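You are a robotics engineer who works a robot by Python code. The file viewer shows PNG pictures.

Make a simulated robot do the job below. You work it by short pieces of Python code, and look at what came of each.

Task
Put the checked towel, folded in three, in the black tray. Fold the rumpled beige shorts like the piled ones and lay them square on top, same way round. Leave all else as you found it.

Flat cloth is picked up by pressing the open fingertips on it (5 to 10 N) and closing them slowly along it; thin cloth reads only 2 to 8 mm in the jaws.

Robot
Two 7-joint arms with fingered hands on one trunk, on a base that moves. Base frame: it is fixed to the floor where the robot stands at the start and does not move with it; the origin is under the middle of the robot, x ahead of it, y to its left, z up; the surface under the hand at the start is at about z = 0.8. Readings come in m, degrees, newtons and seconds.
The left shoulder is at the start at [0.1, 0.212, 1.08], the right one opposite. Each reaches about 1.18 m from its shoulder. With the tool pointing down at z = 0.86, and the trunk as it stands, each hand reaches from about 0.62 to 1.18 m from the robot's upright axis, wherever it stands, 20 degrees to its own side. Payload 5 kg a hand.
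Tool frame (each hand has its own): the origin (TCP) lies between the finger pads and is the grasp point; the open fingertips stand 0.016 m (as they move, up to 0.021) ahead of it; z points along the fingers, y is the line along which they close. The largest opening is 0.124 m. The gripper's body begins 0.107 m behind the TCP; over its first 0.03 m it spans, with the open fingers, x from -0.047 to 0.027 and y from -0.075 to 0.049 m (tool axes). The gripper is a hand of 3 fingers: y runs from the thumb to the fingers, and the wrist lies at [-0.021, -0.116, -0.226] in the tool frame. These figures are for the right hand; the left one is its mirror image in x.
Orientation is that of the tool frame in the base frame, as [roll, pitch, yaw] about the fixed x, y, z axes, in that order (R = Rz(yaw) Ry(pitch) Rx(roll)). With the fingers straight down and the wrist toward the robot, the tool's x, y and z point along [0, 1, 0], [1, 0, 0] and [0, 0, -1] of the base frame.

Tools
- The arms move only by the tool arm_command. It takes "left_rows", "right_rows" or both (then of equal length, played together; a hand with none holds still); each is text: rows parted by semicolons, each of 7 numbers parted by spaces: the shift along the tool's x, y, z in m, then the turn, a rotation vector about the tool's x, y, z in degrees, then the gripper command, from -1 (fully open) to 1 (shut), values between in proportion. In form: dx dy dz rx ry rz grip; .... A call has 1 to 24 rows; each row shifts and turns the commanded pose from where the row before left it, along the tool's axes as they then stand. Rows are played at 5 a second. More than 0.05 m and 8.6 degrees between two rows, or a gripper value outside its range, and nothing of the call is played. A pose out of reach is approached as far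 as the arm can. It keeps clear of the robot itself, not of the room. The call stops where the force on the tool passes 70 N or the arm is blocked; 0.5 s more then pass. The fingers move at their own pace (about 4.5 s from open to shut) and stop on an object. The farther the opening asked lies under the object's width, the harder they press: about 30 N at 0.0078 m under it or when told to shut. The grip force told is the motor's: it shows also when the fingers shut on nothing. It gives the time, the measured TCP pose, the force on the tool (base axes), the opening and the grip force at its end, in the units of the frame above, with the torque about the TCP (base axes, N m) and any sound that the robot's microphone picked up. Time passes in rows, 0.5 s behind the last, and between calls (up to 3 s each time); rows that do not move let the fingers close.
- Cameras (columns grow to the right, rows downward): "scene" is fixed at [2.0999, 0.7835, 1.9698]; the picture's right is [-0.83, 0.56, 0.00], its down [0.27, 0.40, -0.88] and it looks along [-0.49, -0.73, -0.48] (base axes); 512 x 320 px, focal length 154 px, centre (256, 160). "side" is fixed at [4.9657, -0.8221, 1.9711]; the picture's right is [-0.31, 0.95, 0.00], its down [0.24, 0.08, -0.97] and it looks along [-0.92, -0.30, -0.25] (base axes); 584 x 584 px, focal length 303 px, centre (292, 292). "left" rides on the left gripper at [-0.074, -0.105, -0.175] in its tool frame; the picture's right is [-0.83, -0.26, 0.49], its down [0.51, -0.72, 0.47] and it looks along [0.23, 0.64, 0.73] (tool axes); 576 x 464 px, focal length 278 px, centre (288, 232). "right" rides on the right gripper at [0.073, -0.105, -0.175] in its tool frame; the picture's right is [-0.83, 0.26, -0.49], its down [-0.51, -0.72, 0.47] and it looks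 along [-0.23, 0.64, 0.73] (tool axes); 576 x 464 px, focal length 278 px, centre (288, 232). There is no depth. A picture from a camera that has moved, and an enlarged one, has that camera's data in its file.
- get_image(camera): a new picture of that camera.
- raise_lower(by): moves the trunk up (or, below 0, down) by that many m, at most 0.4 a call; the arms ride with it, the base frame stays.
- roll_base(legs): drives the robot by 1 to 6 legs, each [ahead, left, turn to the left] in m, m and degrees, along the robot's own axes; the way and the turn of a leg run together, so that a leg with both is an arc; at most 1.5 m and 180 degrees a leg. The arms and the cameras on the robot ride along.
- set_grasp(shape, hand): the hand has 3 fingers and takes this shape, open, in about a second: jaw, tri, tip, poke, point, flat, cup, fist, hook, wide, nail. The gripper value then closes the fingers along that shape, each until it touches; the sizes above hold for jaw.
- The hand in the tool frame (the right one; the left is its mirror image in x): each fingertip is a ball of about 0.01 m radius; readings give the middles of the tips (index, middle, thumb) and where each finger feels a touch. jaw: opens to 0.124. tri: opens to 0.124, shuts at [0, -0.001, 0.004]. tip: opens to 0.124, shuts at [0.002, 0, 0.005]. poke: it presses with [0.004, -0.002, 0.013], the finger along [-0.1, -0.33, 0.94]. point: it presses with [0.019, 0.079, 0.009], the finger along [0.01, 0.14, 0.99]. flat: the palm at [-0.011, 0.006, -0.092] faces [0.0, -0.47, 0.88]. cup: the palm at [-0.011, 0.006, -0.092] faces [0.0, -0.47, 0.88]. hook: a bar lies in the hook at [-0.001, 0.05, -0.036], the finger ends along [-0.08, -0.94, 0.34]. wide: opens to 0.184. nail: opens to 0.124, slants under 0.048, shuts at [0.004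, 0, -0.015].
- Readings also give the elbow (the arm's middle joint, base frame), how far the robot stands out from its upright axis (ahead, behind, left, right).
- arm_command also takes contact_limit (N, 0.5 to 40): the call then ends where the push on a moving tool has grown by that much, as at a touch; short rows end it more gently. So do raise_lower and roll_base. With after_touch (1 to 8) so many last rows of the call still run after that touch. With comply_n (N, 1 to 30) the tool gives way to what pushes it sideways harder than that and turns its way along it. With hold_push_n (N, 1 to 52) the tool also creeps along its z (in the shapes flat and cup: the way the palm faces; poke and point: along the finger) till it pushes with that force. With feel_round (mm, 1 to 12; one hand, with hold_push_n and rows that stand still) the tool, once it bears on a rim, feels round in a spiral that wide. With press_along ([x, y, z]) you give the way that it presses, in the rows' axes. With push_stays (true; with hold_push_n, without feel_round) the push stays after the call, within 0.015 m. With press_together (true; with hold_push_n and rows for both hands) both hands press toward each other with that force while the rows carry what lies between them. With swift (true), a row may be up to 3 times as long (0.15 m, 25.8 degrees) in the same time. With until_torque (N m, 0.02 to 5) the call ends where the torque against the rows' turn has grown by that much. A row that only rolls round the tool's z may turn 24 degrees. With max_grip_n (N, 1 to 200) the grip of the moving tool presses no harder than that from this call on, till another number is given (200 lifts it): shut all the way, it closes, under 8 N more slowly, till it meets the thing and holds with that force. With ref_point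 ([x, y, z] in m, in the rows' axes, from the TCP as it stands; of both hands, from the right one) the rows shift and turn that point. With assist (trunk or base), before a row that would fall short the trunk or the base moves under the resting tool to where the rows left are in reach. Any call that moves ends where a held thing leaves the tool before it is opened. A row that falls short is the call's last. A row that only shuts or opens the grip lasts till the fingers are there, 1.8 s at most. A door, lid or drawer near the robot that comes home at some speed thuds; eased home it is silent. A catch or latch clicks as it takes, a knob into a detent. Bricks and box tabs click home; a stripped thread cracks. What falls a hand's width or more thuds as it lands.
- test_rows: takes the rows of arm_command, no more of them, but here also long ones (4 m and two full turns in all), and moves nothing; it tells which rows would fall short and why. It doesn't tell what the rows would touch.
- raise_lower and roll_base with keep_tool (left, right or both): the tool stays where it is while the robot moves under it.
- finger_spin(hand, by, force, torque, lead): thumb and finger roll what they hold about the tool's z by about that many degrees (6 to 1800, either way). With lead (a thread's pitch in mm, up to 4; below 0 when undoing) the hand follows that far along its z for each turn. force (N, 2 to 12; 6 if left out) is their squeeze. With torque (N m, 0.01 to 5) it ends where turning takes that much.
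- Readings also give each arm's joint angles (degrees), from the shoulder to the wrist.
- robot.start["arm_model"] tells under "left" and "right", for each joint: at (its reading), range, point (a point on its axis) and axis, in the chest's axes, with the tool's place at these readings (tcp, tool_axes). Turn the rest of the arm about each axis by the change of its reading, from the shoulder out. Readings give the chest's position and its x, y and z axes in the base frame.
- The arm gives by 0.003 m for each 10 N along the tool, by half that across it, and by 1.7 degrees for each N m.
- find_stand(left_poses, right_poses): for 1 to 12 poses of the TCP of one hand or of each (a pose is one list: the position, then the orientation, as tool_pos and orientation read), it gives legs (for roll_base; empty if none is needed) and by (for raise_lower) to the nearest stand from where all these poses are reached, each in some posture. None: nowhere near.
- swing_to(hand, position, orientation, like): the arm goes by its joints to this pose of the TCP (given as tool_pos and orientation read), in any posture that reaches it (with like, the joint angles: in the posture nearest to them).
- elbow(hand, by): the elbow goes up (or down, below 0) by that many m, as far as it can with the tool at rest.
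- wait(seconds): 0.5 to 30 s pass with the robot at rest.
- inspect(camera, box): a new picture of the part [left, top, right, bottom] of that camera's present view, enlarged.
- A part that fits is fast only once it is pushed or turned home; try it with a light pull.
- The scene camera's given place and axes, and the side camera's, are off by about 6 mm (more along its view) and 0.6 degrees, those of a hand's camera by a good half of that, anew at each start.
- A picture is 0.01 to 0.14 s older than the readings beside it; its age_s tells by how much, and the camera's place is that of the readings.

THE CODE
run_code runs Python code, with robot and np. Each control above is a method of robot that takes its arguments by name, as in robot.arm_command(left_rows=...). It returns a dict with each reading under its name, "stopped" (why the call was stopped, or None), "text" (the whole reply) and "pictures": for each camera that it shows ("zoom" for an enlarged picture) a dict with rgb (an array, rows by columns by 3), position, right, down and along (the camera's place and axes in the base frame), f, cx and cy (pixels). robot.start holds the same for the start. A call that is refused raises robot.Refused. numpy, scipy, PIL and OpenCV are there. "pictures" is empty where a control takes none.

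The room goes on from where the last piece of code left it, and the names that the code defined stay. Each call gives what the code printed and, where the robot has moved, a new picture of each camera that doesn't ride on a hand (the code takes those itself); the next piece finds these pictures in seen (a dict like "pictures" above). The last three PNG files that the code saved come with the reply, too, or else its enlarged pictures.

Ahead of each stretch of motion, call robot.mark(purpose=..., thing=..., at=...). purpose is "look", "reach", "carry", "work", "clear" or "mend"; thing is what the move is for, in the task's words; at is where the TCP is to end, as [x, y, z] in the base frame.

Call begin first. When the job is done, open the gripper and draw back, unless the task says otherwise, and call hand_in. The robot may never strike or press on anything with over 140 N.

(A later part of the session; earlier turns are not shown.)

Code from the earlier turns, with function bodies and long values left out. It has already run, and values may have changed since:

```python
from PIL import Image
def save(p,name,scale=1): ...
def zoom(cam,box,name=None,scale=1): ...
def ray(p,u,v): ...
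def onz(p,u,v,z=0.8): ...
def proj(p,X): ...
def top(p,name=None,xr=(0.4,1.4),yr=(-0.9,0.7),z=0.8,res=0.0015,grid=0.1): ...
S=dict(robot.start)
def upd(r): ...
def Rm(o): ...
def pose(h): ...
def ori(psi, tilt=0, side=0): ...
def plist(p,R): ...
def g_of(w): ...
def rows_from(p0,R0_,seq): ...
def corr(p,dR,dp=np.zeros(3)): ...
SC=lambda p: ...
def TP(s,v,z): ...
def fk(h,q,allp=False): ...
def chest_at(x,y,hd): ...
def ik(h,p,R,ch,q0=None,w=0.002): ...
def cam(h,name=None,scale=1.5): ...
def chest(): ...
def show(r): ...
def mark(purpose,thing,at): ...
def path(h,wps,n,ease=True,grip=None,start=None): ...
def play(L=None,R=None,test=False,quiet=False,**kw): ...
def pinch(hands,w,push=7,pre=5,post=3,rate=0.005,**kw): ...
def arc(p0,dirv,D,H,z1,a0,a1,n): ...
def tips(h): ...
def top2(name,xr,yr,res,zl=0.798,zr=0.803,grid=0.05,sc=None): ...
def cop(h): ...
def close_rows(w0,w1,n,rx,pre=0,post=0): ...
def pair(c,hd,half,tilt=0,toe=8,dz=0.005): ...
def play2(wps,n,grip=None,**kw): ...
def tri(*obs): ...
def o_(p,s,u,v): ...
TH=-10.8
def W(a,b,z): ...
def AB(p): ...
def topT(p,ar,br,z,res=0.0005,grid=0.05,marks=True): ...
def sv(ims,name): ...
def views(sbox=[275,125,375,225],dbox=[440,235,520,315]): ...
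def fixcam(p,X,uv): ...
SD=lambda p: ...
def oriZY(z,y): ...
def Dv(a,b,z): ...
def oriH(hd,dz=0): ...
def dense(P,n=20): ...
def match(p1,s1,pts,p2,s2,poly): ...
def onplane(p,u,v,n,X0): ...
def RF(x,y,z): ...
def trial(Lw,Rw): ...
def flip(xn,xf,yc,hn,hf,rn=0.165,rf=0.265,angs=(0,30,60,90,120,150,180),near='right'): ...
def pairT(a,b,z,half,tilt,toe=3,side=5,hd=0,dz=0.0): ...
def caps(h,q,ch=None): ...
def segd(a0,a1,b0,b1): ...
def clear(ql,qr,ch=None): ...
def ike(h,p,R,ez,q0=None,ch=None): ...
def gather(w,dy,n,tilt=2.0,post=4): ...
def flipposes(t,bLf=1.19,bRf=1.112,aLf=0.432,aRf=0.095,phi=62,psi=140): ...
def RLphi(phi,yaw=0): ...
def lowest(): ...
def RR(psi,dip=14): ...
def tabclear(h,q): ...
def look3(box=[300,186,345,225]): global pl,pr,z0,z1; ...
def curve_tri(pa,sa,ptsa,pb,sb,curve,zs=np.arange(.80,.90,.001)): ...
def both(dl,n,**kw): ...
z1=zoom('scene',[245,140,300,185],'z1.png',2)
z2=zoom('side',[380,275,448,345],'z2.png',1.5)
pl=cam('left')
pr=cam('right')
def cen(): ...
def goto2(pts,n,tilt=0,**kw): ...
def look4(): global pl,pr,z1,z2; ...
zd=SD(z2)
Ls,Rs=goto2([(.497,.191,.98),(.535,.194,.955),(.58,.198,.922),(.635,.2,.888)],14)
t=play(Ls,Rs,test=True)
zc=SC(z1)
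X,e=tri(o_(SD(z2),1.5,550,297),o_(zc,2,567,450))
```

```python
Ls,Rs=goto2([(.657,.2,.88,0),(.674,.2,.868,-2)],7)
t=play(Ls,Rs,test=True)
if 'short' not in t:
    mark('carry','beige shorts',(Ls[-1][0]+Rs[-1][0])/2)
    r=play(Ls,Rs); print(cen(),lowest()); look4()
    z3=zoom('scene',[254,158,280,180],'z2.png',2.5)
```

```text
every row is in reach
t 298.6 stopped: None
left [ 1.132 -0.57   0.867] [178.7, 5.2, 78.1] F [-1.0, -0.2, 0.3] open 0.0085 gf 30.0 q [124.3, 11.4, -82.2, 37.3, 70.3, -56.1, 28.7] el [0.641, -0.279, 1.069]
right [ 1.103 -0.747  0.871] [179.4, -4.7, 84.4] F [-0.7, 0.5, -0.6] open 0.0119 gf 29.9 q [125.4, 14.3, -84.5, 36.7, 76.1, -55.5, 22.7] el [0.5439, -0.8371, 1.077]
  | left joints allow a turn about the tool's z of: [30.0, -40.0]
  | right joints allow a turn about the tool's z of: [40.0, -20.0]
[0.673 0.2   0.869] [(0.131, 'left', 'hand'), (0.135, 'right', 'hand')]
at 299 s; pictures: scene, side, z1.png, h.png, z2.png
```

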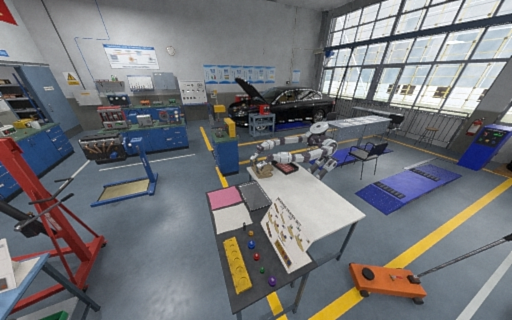

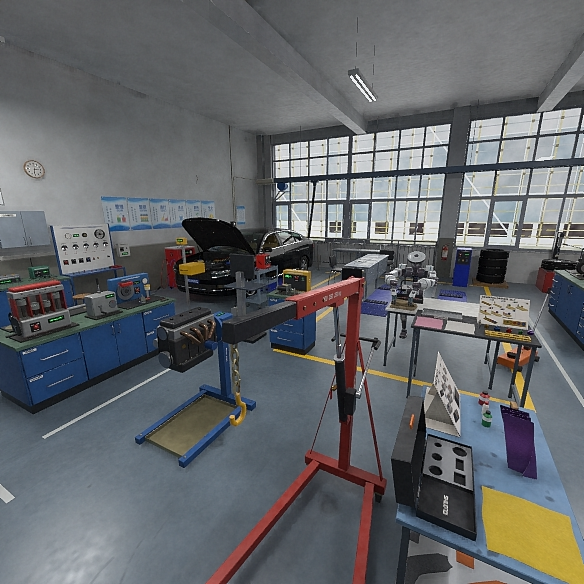

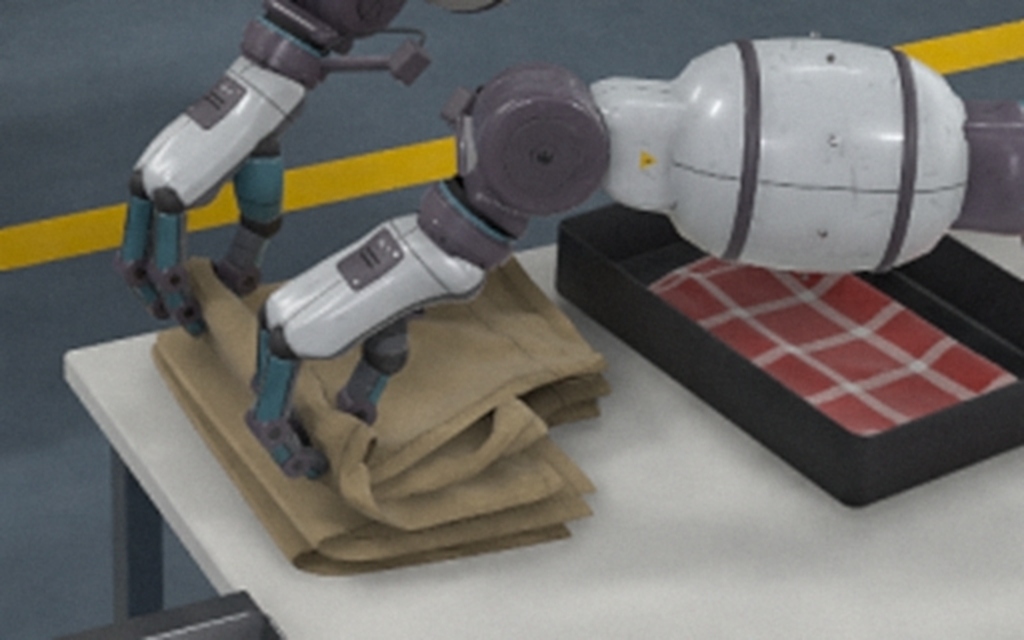

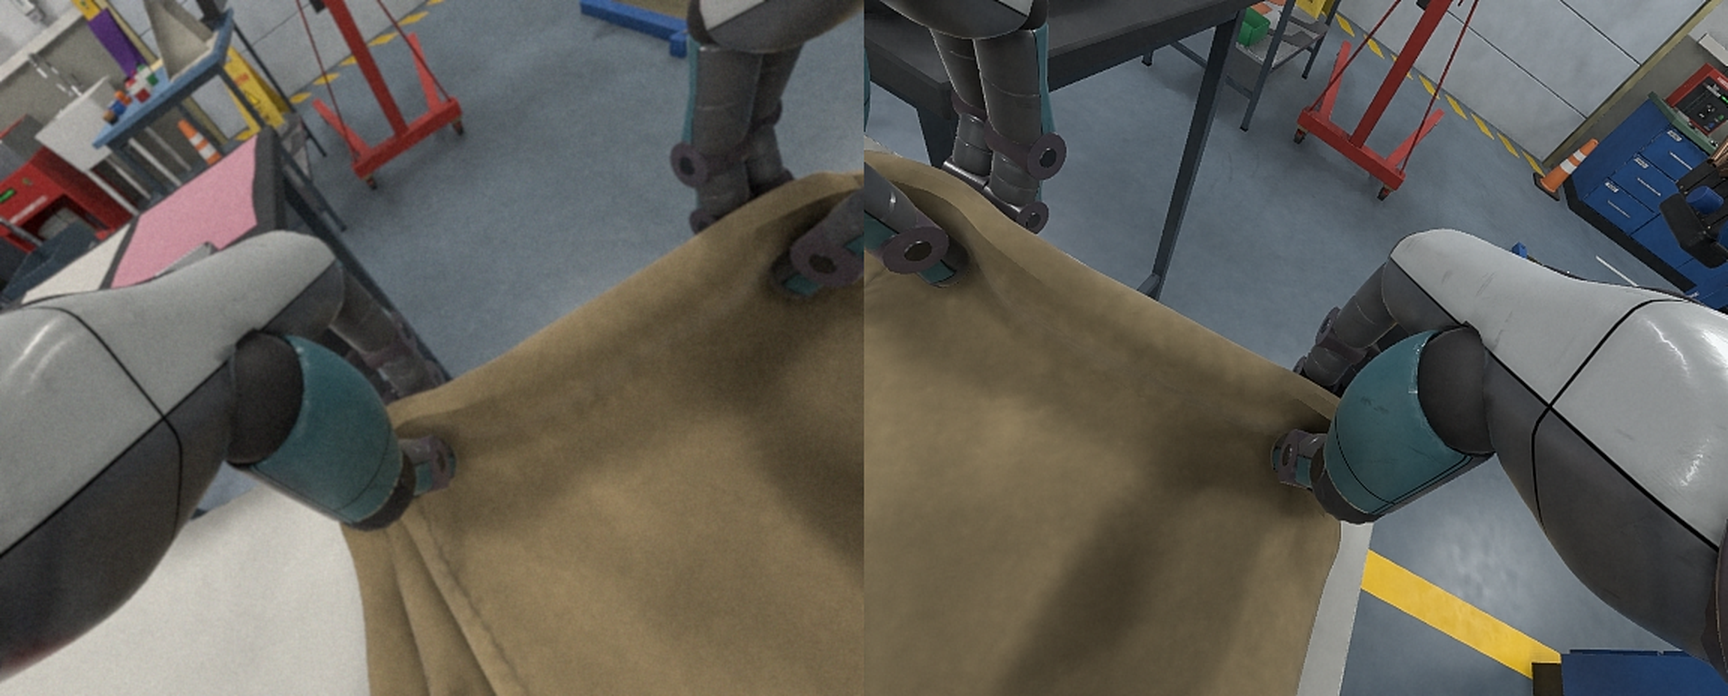

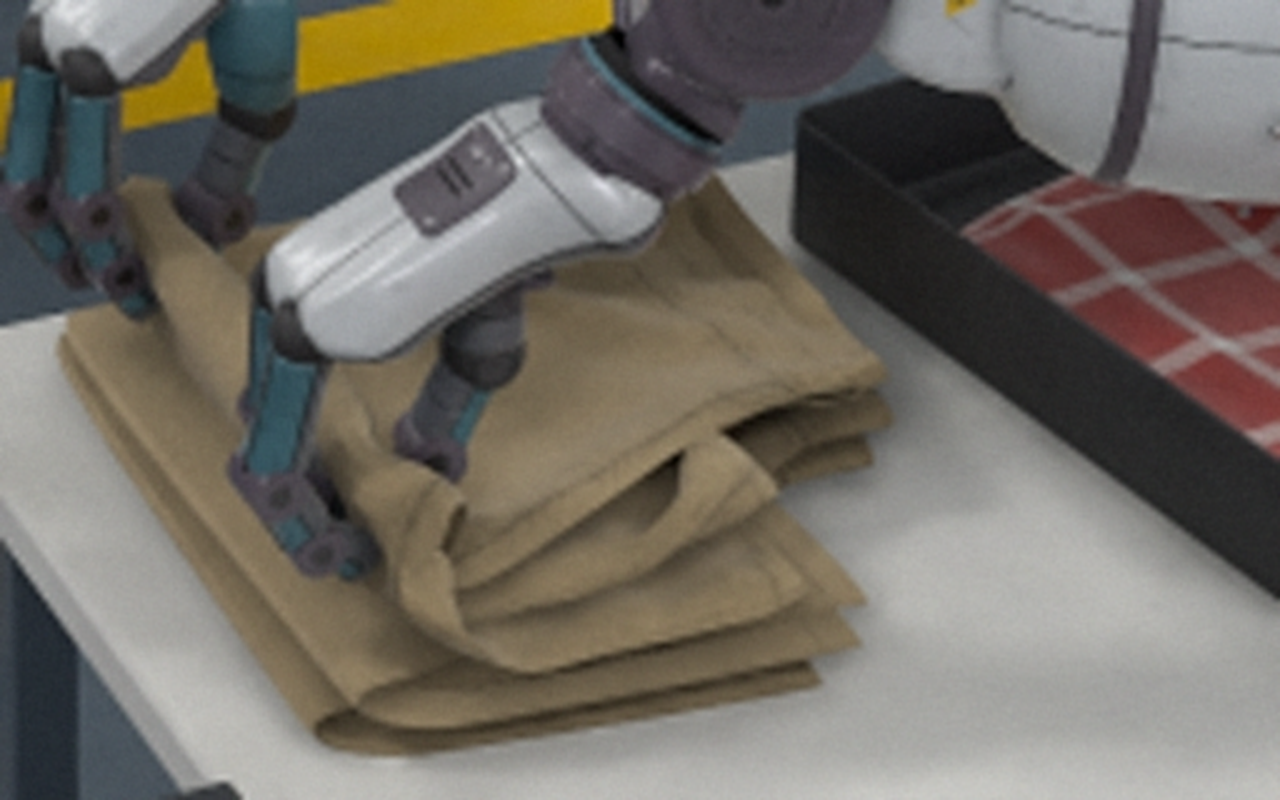

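```python
pts=[(.676,.2,.868,1),(.679,.2,.868,2),(.682,.2,.868,3),(.685,.2,.868,4),(.688,.2,.868,5),(.691,.2,.868,6),(.694,.2,.869,7),(.697,.2,.87,8),(.703,.2,.871,10),(.709,.2,.873,12),(.714,.2,.878,13),(.716,.2,.89,14),(.712,.2,.908,14),(.70,.2,.928,13),(.68,.2,.946,11),(.655,.2,.96,9),(.63,.2,.968,7),(.615,.2,.97,6)]
ws=[.014,.02,.025,.03,.035,.04,.045,.05]+[.05]*10
Ls=[];Rs=[]
for q,w_ in zip(pts,ws):
    l,r_=goto2([q],1,grip=g_of(w_)); Ls+=l; Rs+=r_
t=play(Ls,Rs,test=True)
if 'short' not in t:
    mark('clear','beige shorts',(Ls[-1][0]+Rs[-1][0])/2)
    r=play(Ls,Rs); print(cen(),lowest()); look4()
    z3=zoom('scene',[252,159,280,181],'z1.png',2.5)
```

```text
every row is in reach
t 303.3 stopped: None
left [ 1.076 -0.56   0.968] [173.0, 4.9, 78.0] F [-0.5, 0.2, 0.2] open 0.0483 gf 0.1 q [130.2, 23.1, -84.6, 63.0, 64.6, -60.9, 44.6] el [0.634, -0.1821, 1.116]
right [ 1.047 -0.736  0.972] [173.3, -4.4, 84.4] F [0.5, 0.2, -0.2] open 0.0476 gf 0.1 q [132.1, 26.6, -87.6, 63.3, 69.6, -58.5, 39.9] el [0.4971, -0.9288, 1.1278]
  | left joints allow a turn about the tool's z of: [70.0, -80.0]
  | right joints allow a turn about the tool's z of: [80.0, -70.0]
[0.616 0.2   0.97 ] [(0.232, 'left', 'hand'), (0.236, 'left', 'elbow')]
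at 303 s; pictures: scene, side, z2.png, h.png, z1.png
```

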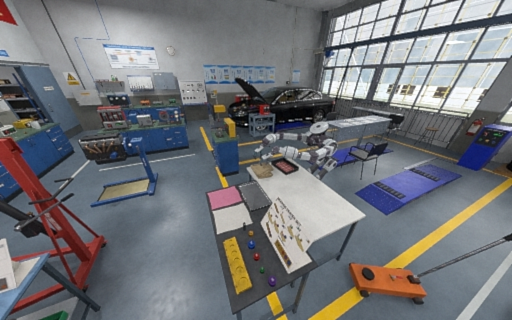

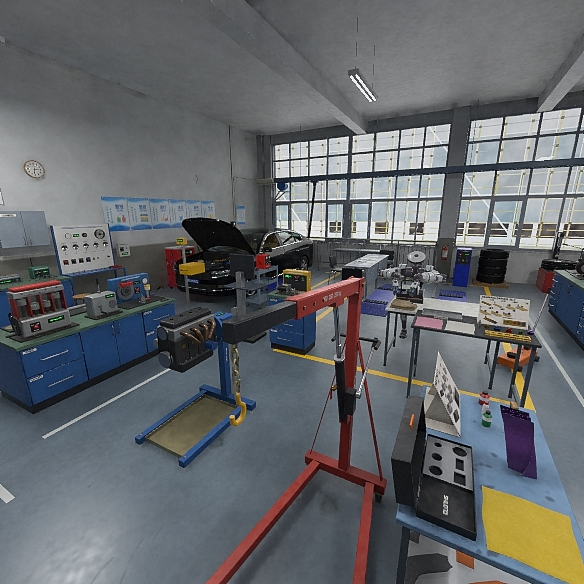

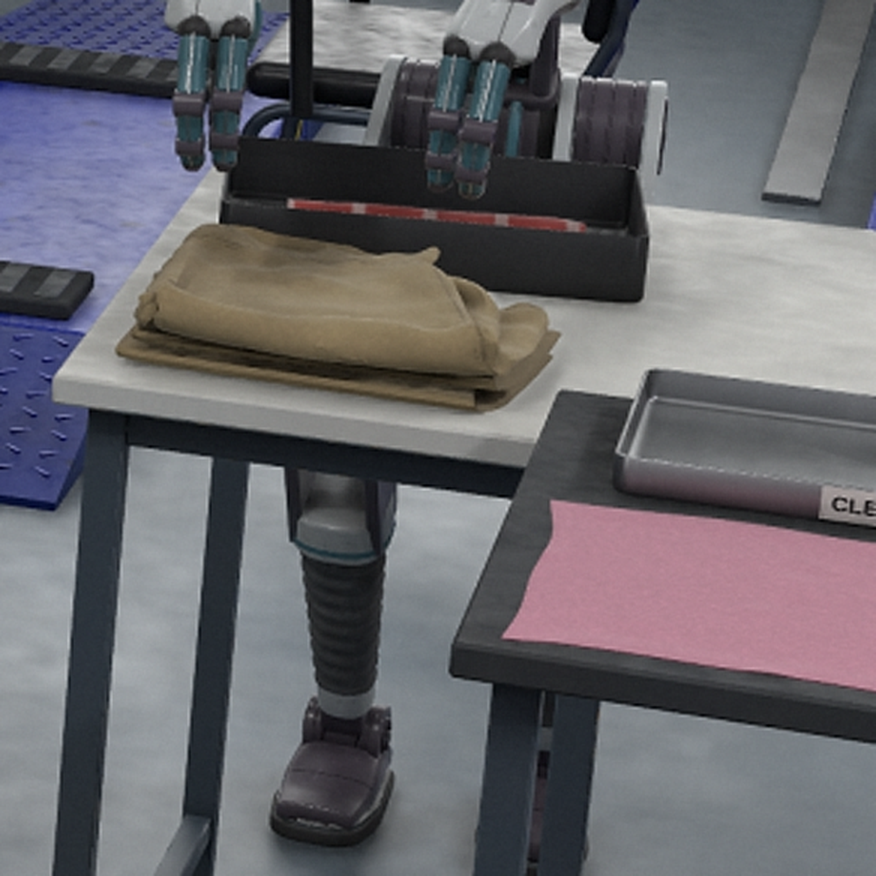

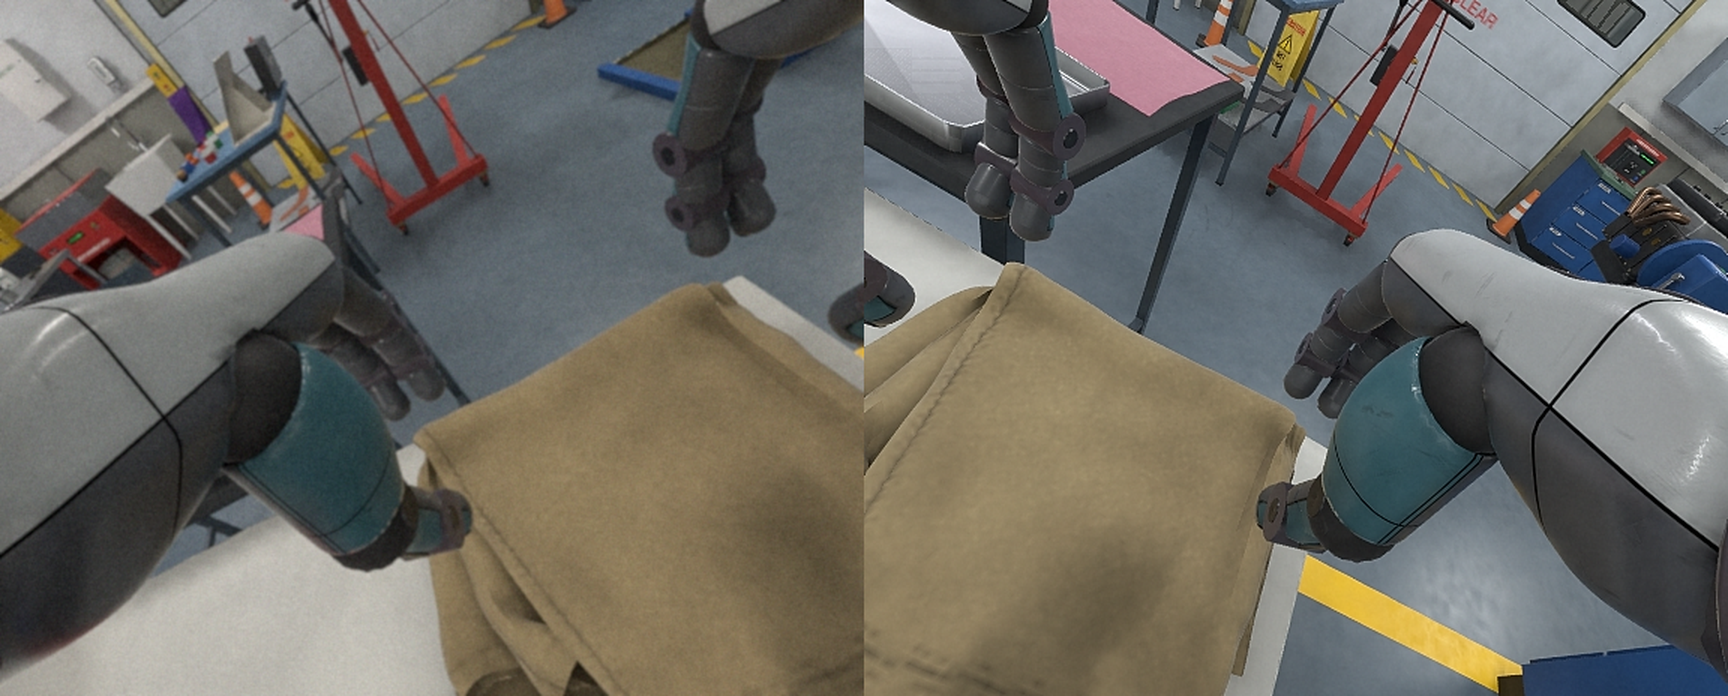

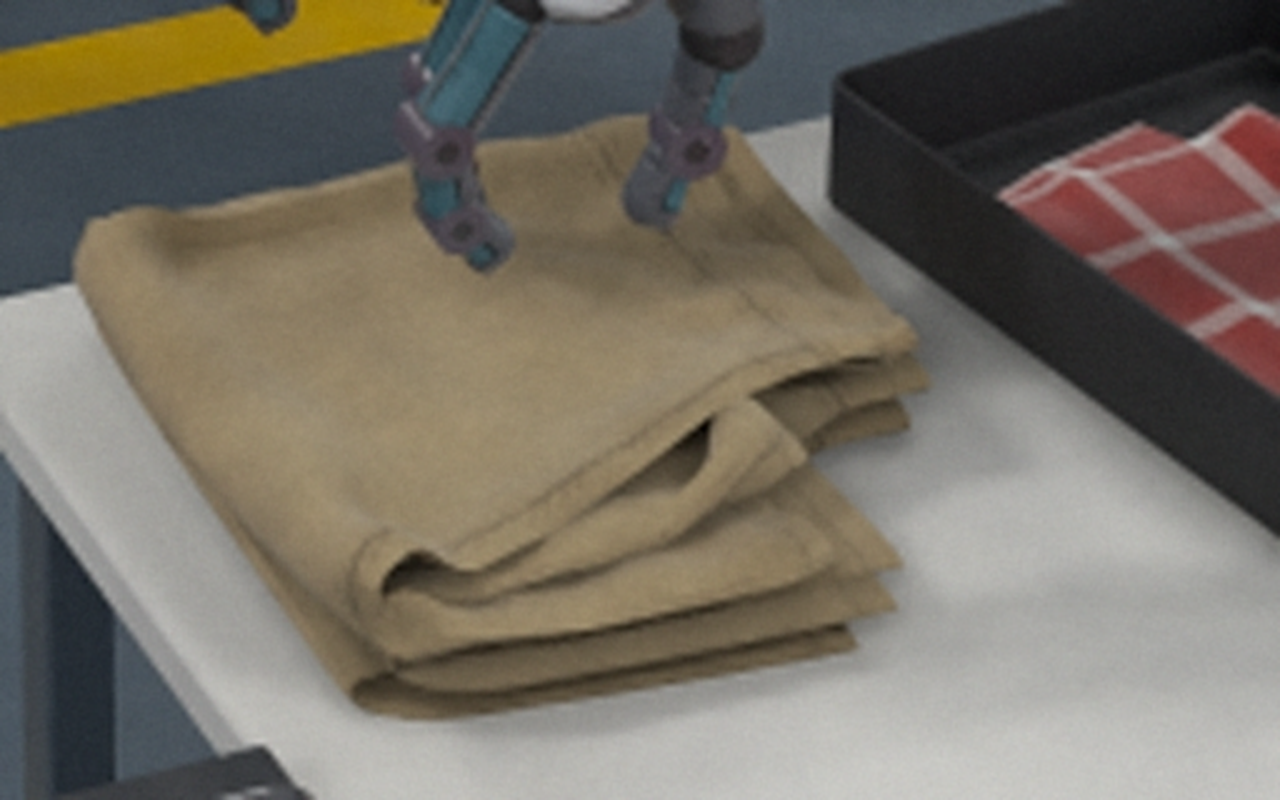

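```python
z4=zoom('side',[386,302,422,332],'z2.png',2)
zc=SC(z3); zd=SD(z4)
zl=zoom('left',[250,290,466,464],'zl.png',1.5)
sv([topT(pl,(0.38,0.76),(0.0,0.42),0.85,res=0.0007),topT(pr,(0.38,0.76),(0.0,0.42),0.85,res=0.0007),topT(zc,(0.38,0.76),(0.0,0.42),0.845,res=0.0007)],'t.png')
```

```text
at 303 s; pictures: z2.png, zl.png, t.png
```

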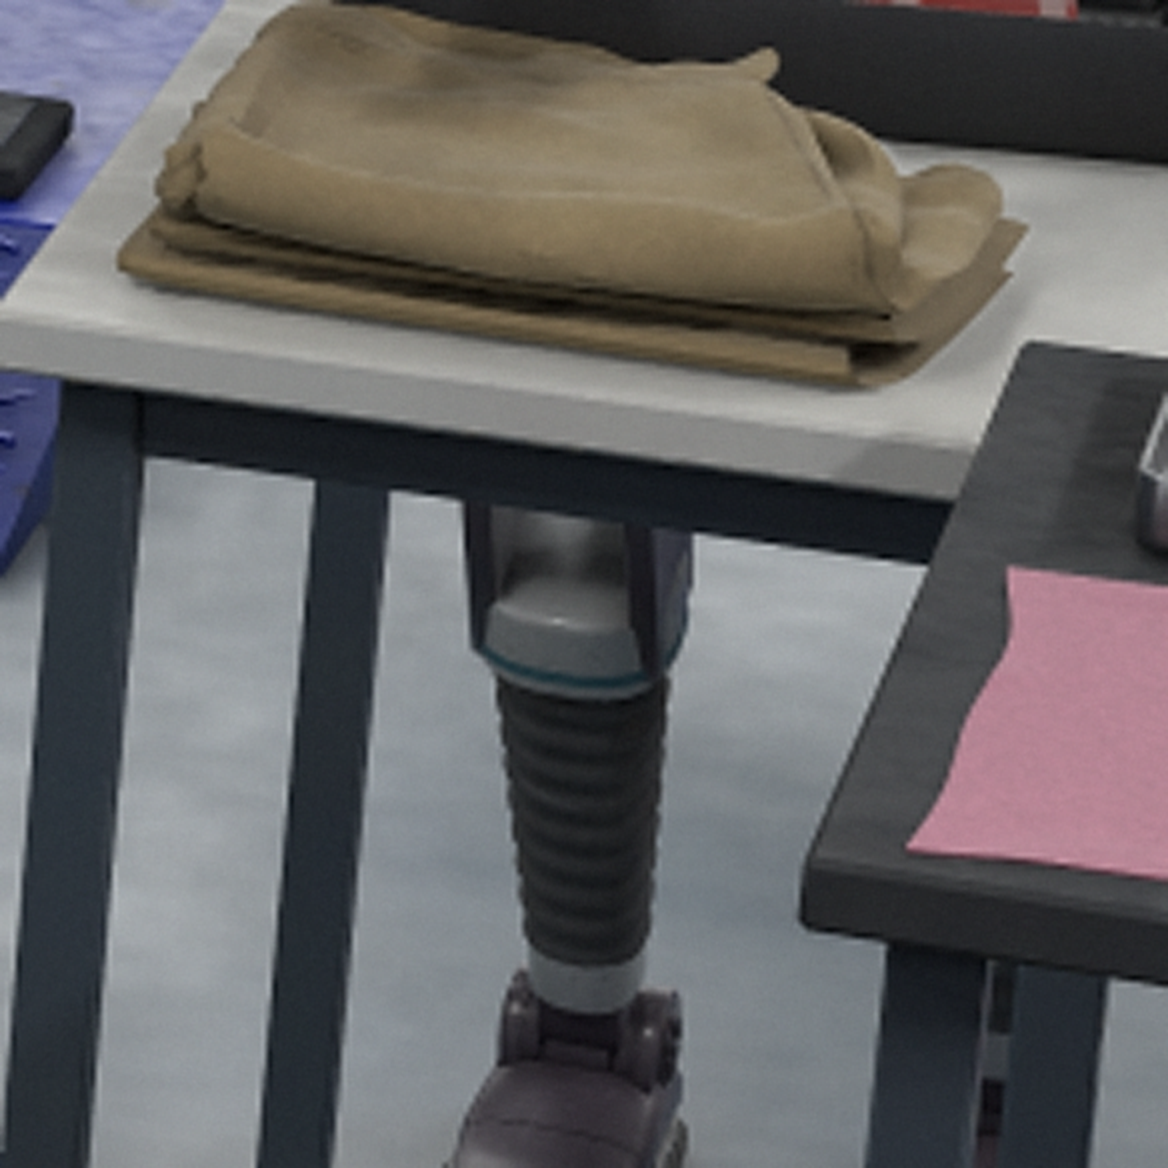

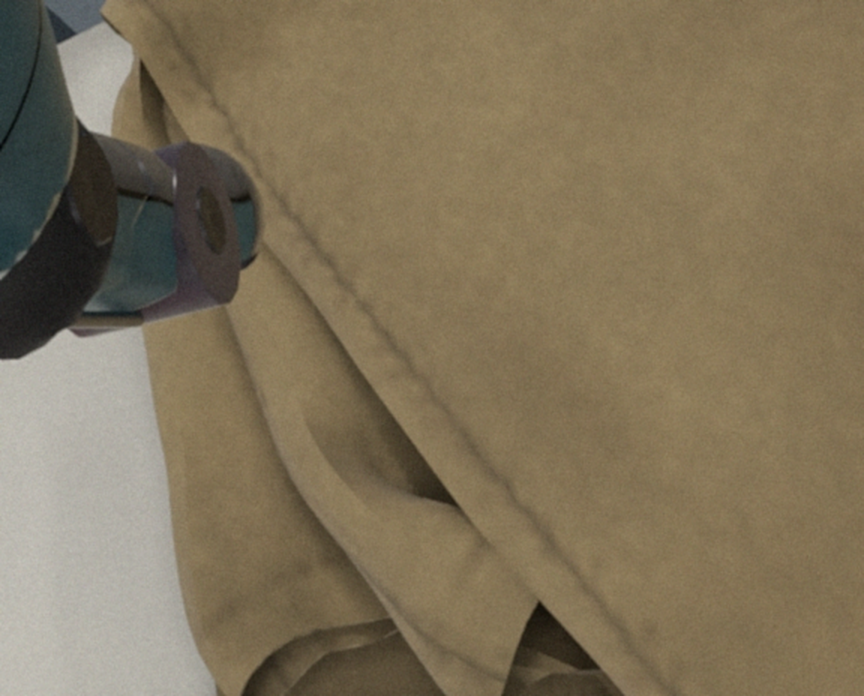

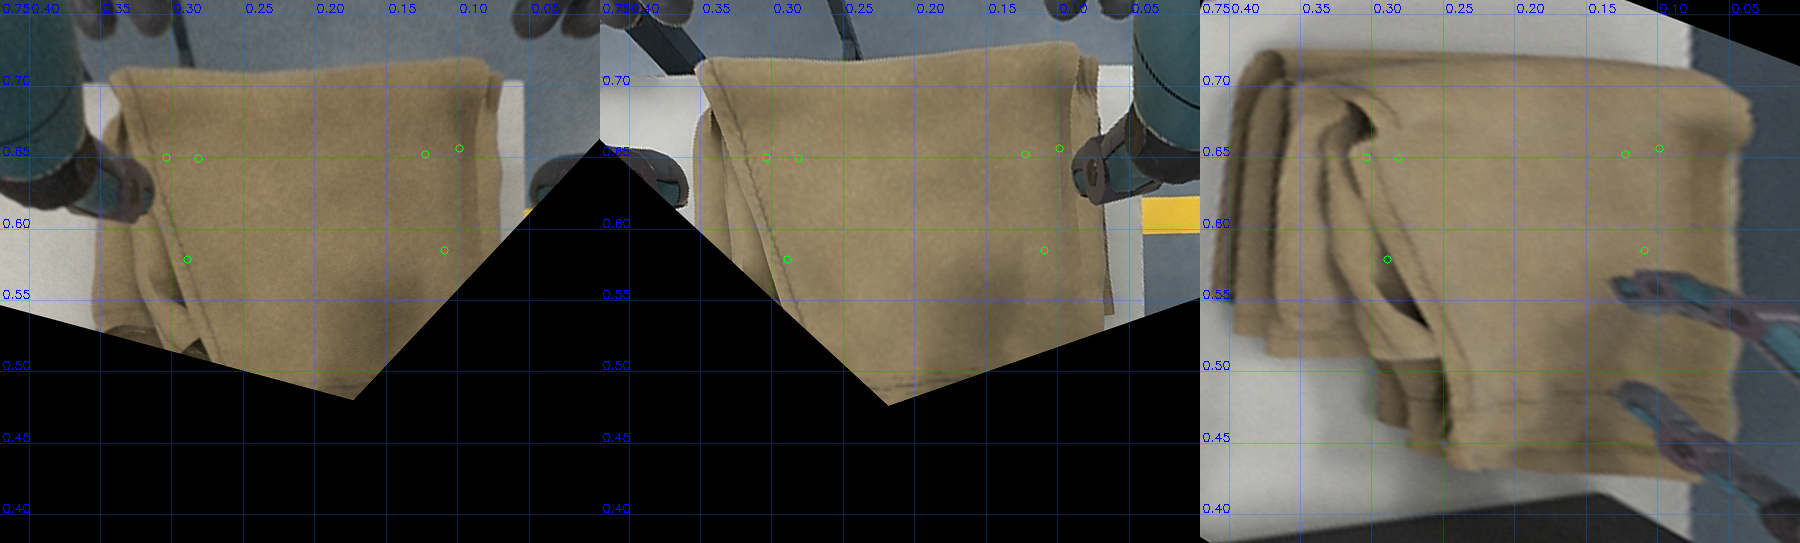

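```python
for n,ob in [('hem x',[o_(zl,1.5,540,602),o_(zc,2.5,750,398)]),('seam x',[o_(zl,1.5,457,505),o_(zc,2.5,712,422)]),('seam 2',[o_(zl,1.5,365,495),o_(zc,2.5,685,487)]),('hem kink',[o_(zd,2,902,180),o_(zc,2.5,806,457)]),
   ('up outer',[o_(zd,2,1000,195),o_(zc,2.5,832,560)]),('waistL',[o_(zd,2,772,52),o_(zc,2.5,912,325)]),('waistR',[o_(zd,2,290,8),o_(zc,2.5,728,120)]),('fold L',[o_(zd,2,890,310),o_(zc,2.5,395,660)])]:
    X,e=tri(*ob); print(n,np.round(AB(X),3),round(e,4))
RLd=ori(TH+5,0,side=-15)
Ls=path('left',[(W(.57,.31,.96),ori(TH+2,3,side=-10)),(W(.53,.31,.925),RLd)],9,grip=g_of(.055))
Rs=path('right',[(W(.53,.08,.99),ori(TH+5,5,side=6)),(W(.45,.06,1.0),ori(TH+5,5,side=8))],9,grip=g_of(.09))
ql=S['left_joint angles']; qr=S['right_joint angles']
for i in (1,3,5,8):
    ql=ike('left',Ls[i][0],Ls[i][1],1.10,ql)[0]; qr=ike('right',Rs[i][0],Rs[i][1],1.13,qr)[0]; print(clear(ql,qr))
t=play(Ls,Rs,test=True)
```

```text
hem x [0.523 0.278 0.862] 0.0008
seam x [0.543 0.286 0.862] 0.0011
seam 2 [0.558 0.306 0.848] 0.0059
hem kink [0.521 0.318 0.844] 0.0136
up outer [0.532 0.36  0.838] 0.0049
waistL [0.447 0.261 0.86 ] 0.0042
waistR [0.425 0.07  0.845] 0.0028
fold L [0.696 0.343 0.833] 0.0026
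(0.05, 'cam', 'cam', 1.017, 'Lupper')
(0.087, 'cam', 'cam', 1.017, 'Lupper')
(0.123, 'cam', 'cam', 1.012, 'Lhand')
(0.162, 'cam', 'hand', 0.986, 'Lhand')
every row is in reach
at 303 s; pictures: scene, side
```

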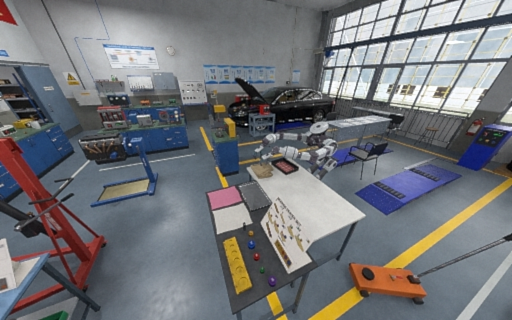

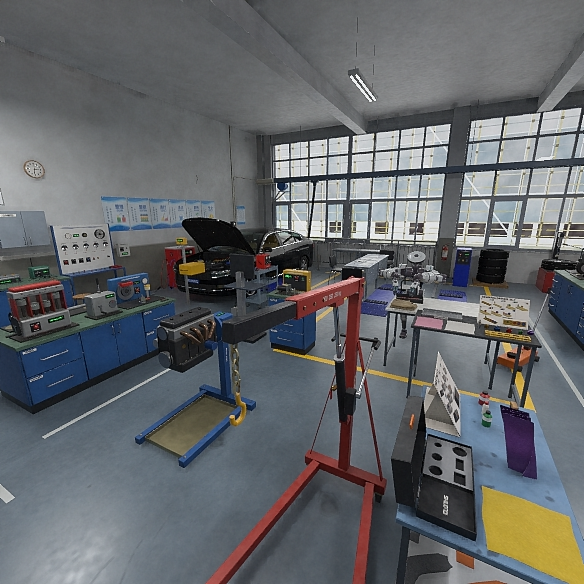

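```python
mark('reach','beige shorts',Ls[-1][0])
r=play(Ls,Rs)
pl=cam('left'); pr=cam('right','pr.png',2)
zl=zoom('left',[230,250,440,419],'zl.png',2)
z3=zoom('scene',[258,164,278,180],'z1.png',2.5)
```

```text
t 305.7 stopped: None
left [ 0.997 -0.523  0.926] [179.9, 15.1, 84.1] F [-0.2, 0.2, 0.6] open 0.0537 gf 0.0 q [125.9, 34.2, -82.4, 80.3, 67.1, -63.3, 58.5] el [0.6121, -0.0919, 1.084]
right [ 0.872 -0.755  1.   ] [175.0, -7.9, 84.6] F [0.5, 0.0, -0.2] open 0.0904 gf 0.1 q [134.6, 46.7, -86.1, 96.9, 69.7, -65.9, 53.6] el [0.3831, -1.054, 1.1348]
  | left joints allow a turn about the tool's z of: [110.0, -110.0]
  | right joints allow a turn about the tool's z of: [150.0, -180.0]
at 306 s; pictures: scene, side, pr.png, zl.png, z1.png
```

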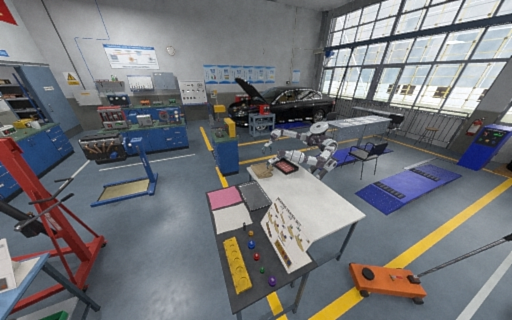

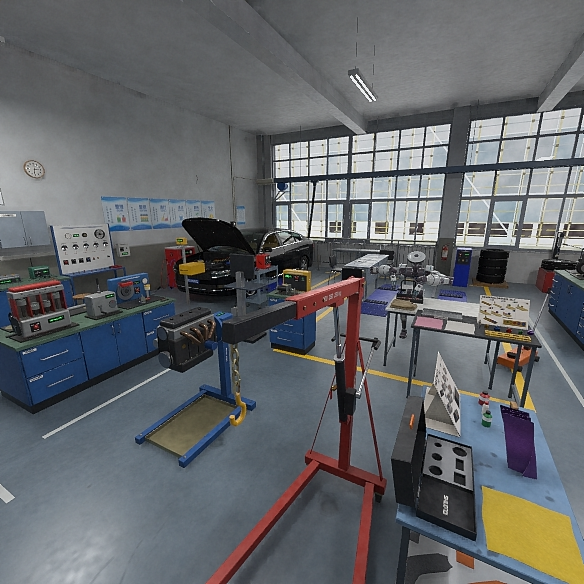

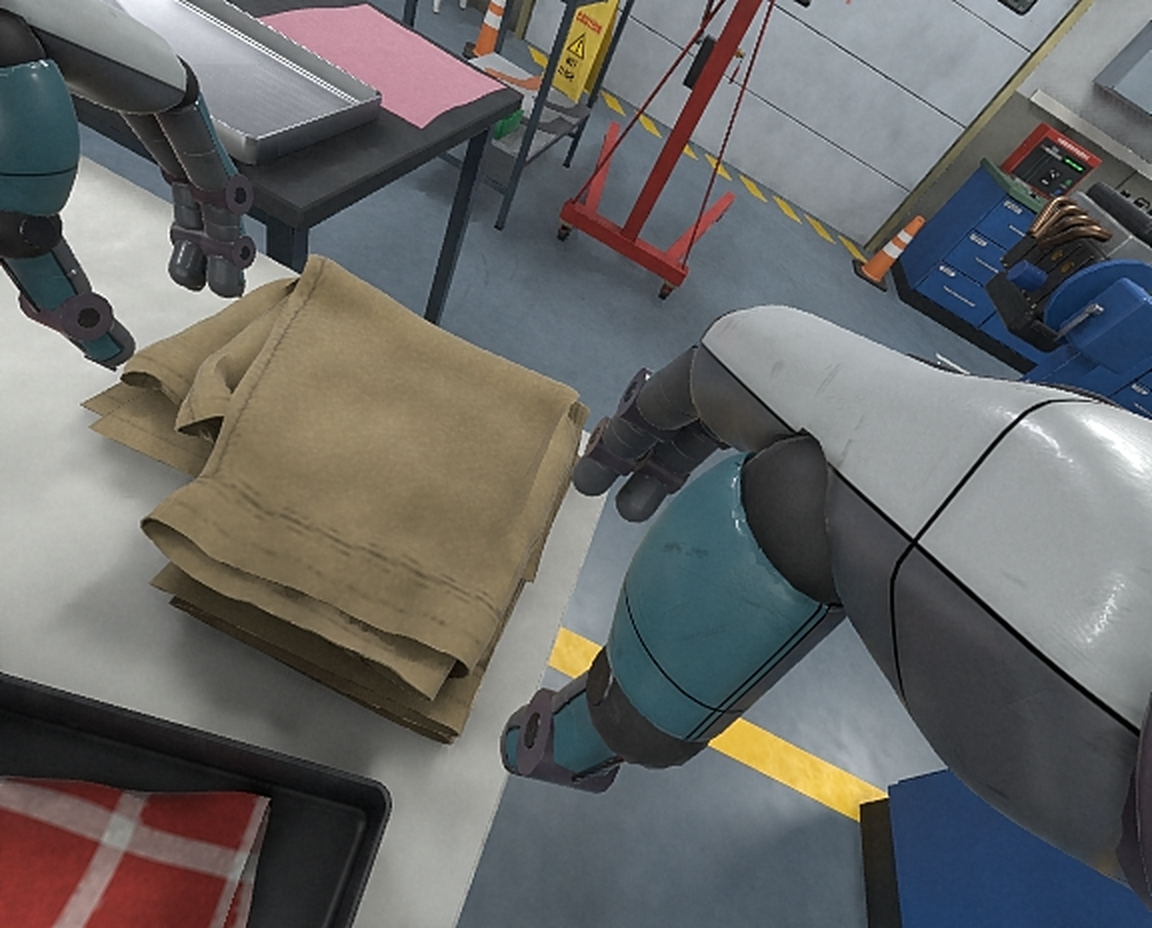

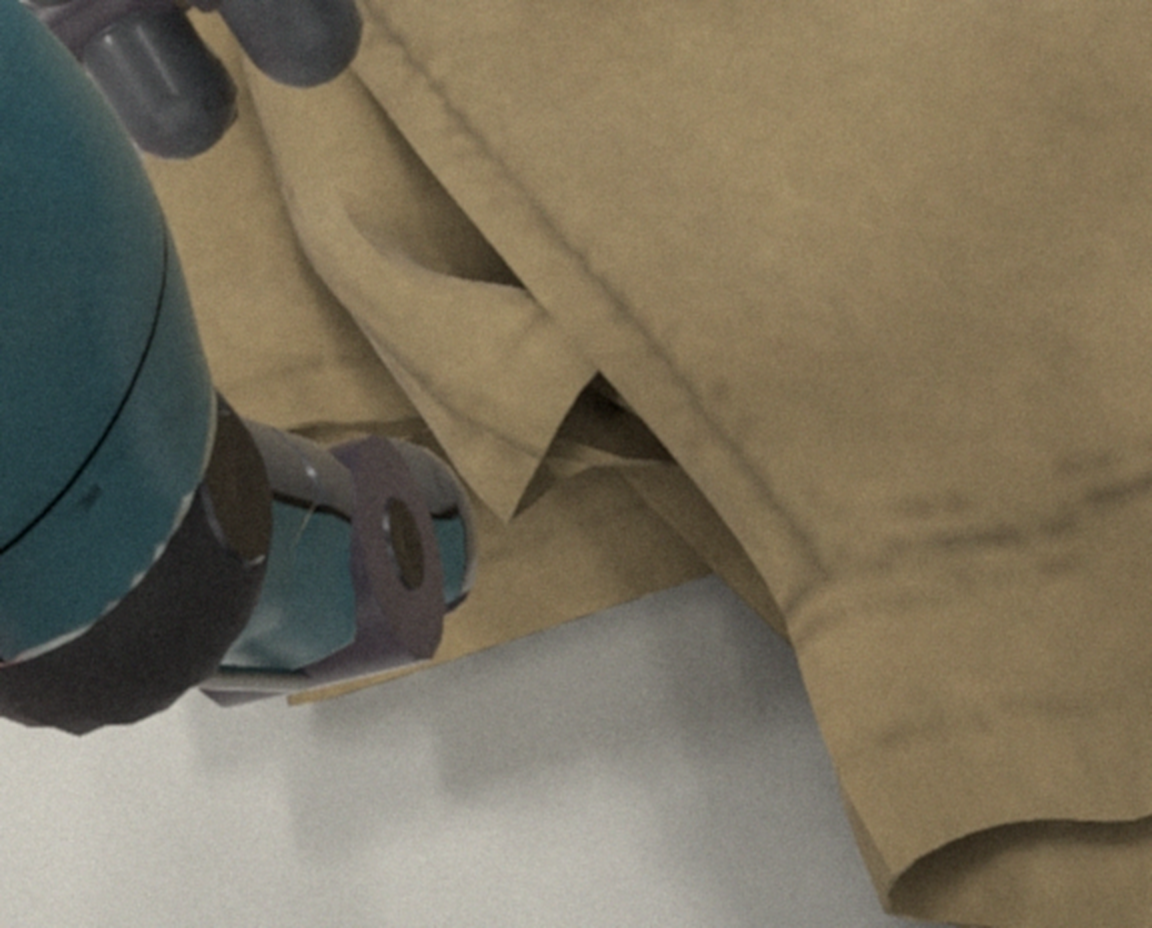

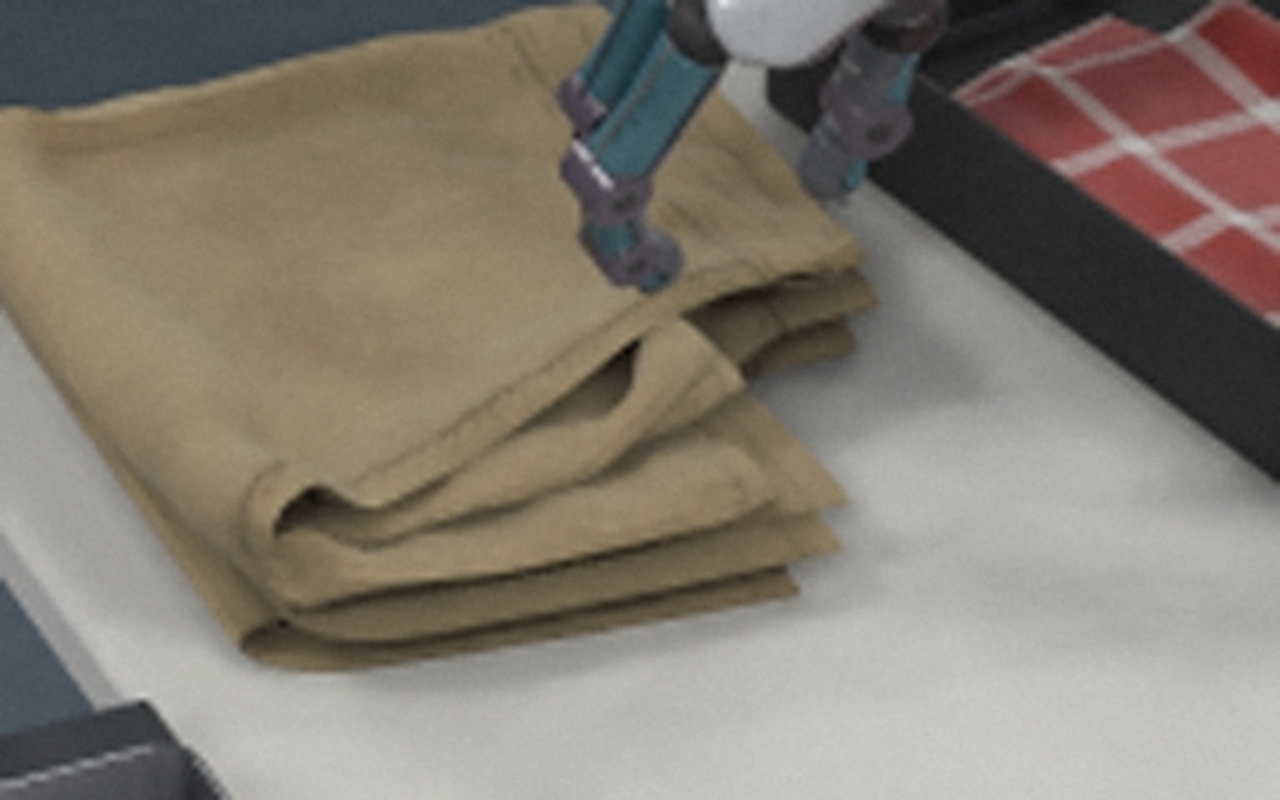

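```python
zr=zoom('right',[55,225,255,386],'zr.png',2.2)
zr2=zoom('right',[30,140,160,245],'zr2.png',2)
```

```text
at 306 s; pictures: zr.png, zr2.png
```

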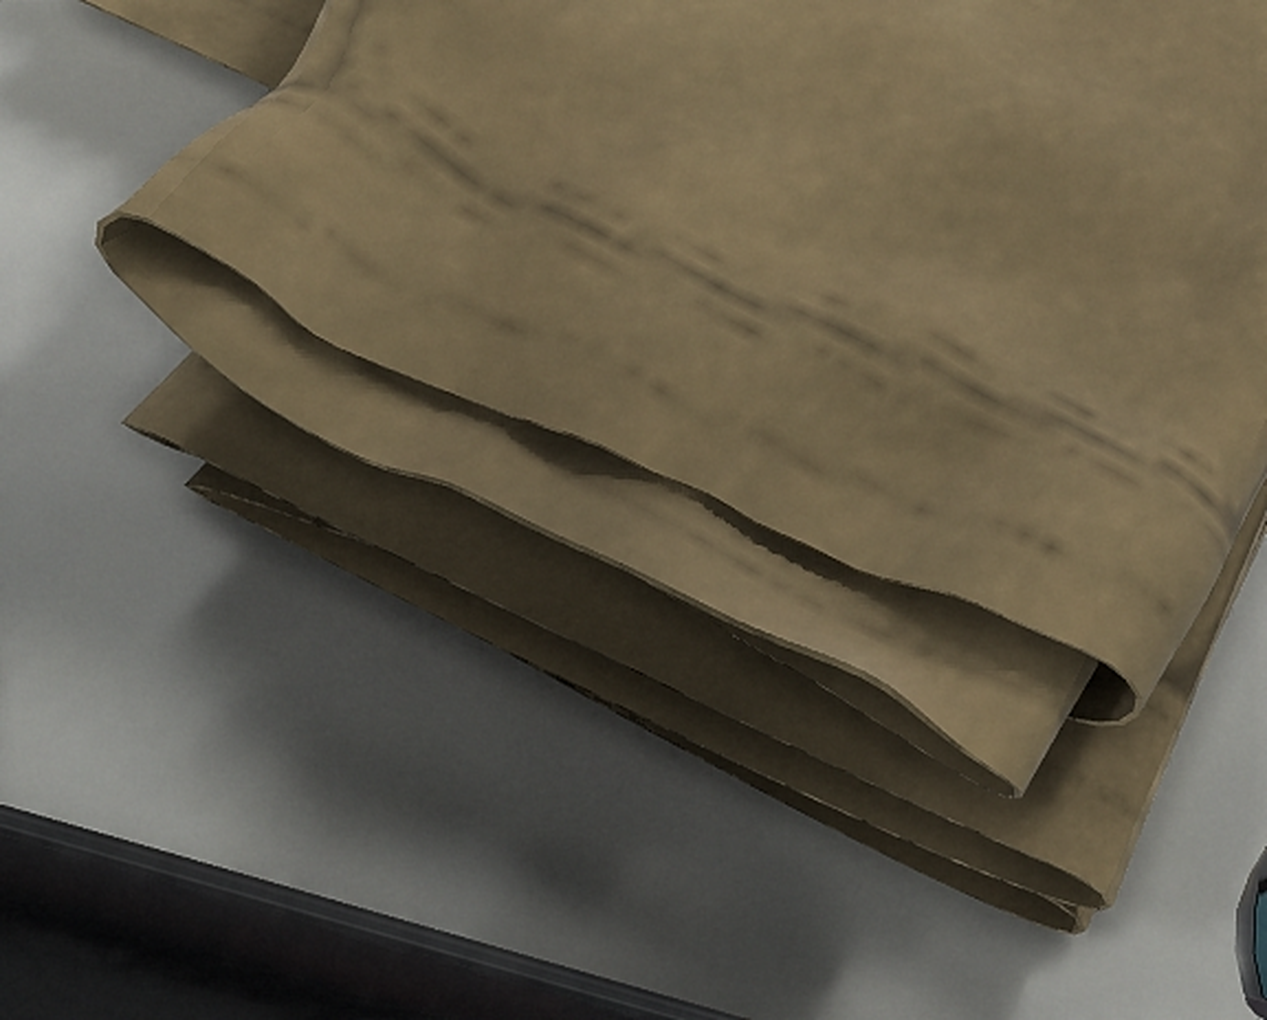

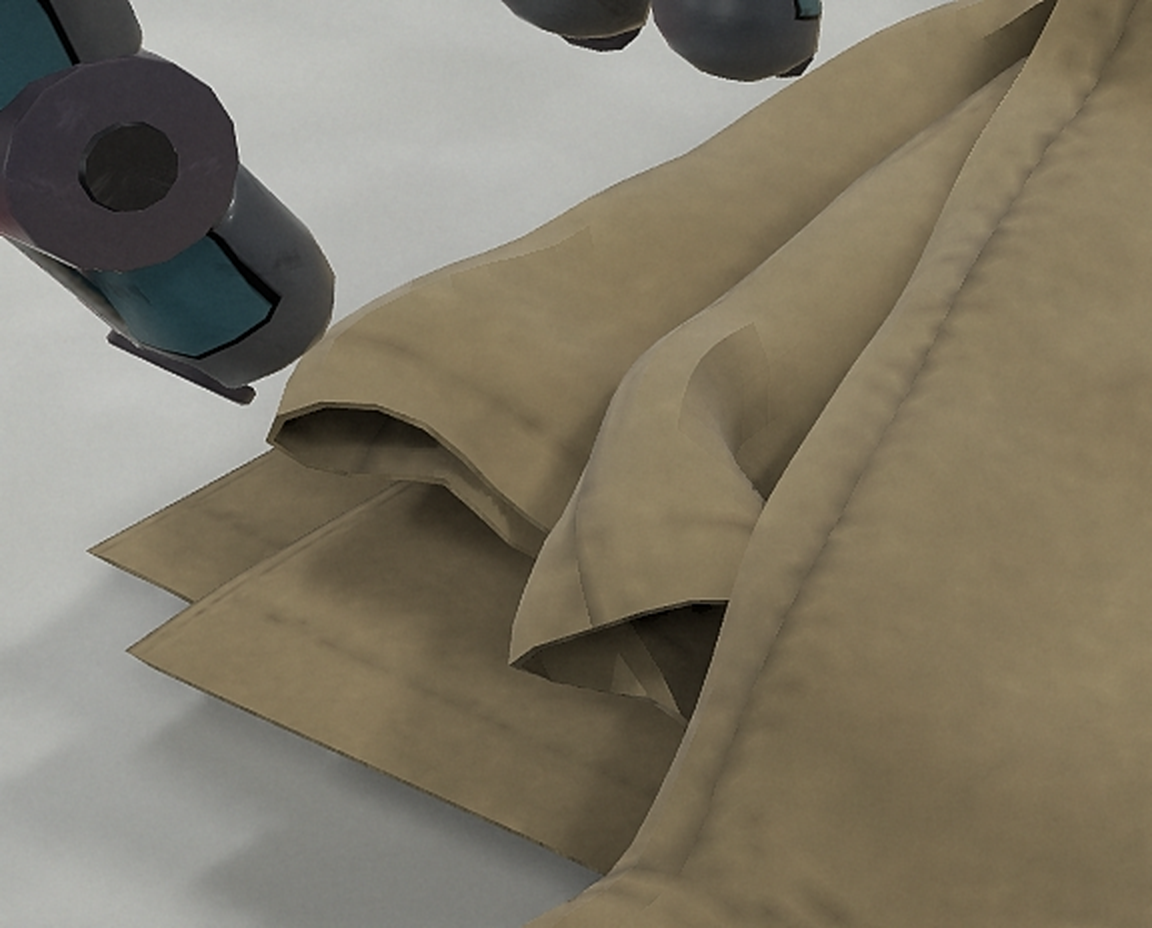

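```python
ims=[]
for i in range(4):
    zz=zoom('scene',[265,165,275,173]); ims.append(np.asarray(zz['rgb']).astype(float))
im=np.mean(ims,0); im=np.clip((im/255)**0.6*255*1.15,0,255).astype(np.uint8)
Image.fromarray(im).resize((1280,800),Image.LANCZOS).save('z1.png')
ims=[np.asarray(zoom('left',[310,310,460,431])['rgb']).astype(float) for i in range(3)]
im=np.mean(ims,0); im=np.clip((im/255)**0.6*255*1.1,0,255).astype(np.uint8)
Image.fromarray(im).resize((1152,928),Image.LANCZOS).save('zl.png')
im=np.asarray(zr['rgb']).astype(float); im=np.clip((im/255)**0.5*255*1.1,0,255).astype(np.uint8)
Image.fromarray(im).resize((1152,928),Image.LANCZOS).save('zr.png')
```

```text
at 306 s; pictures: z1.png, zl.png, zr.png
```

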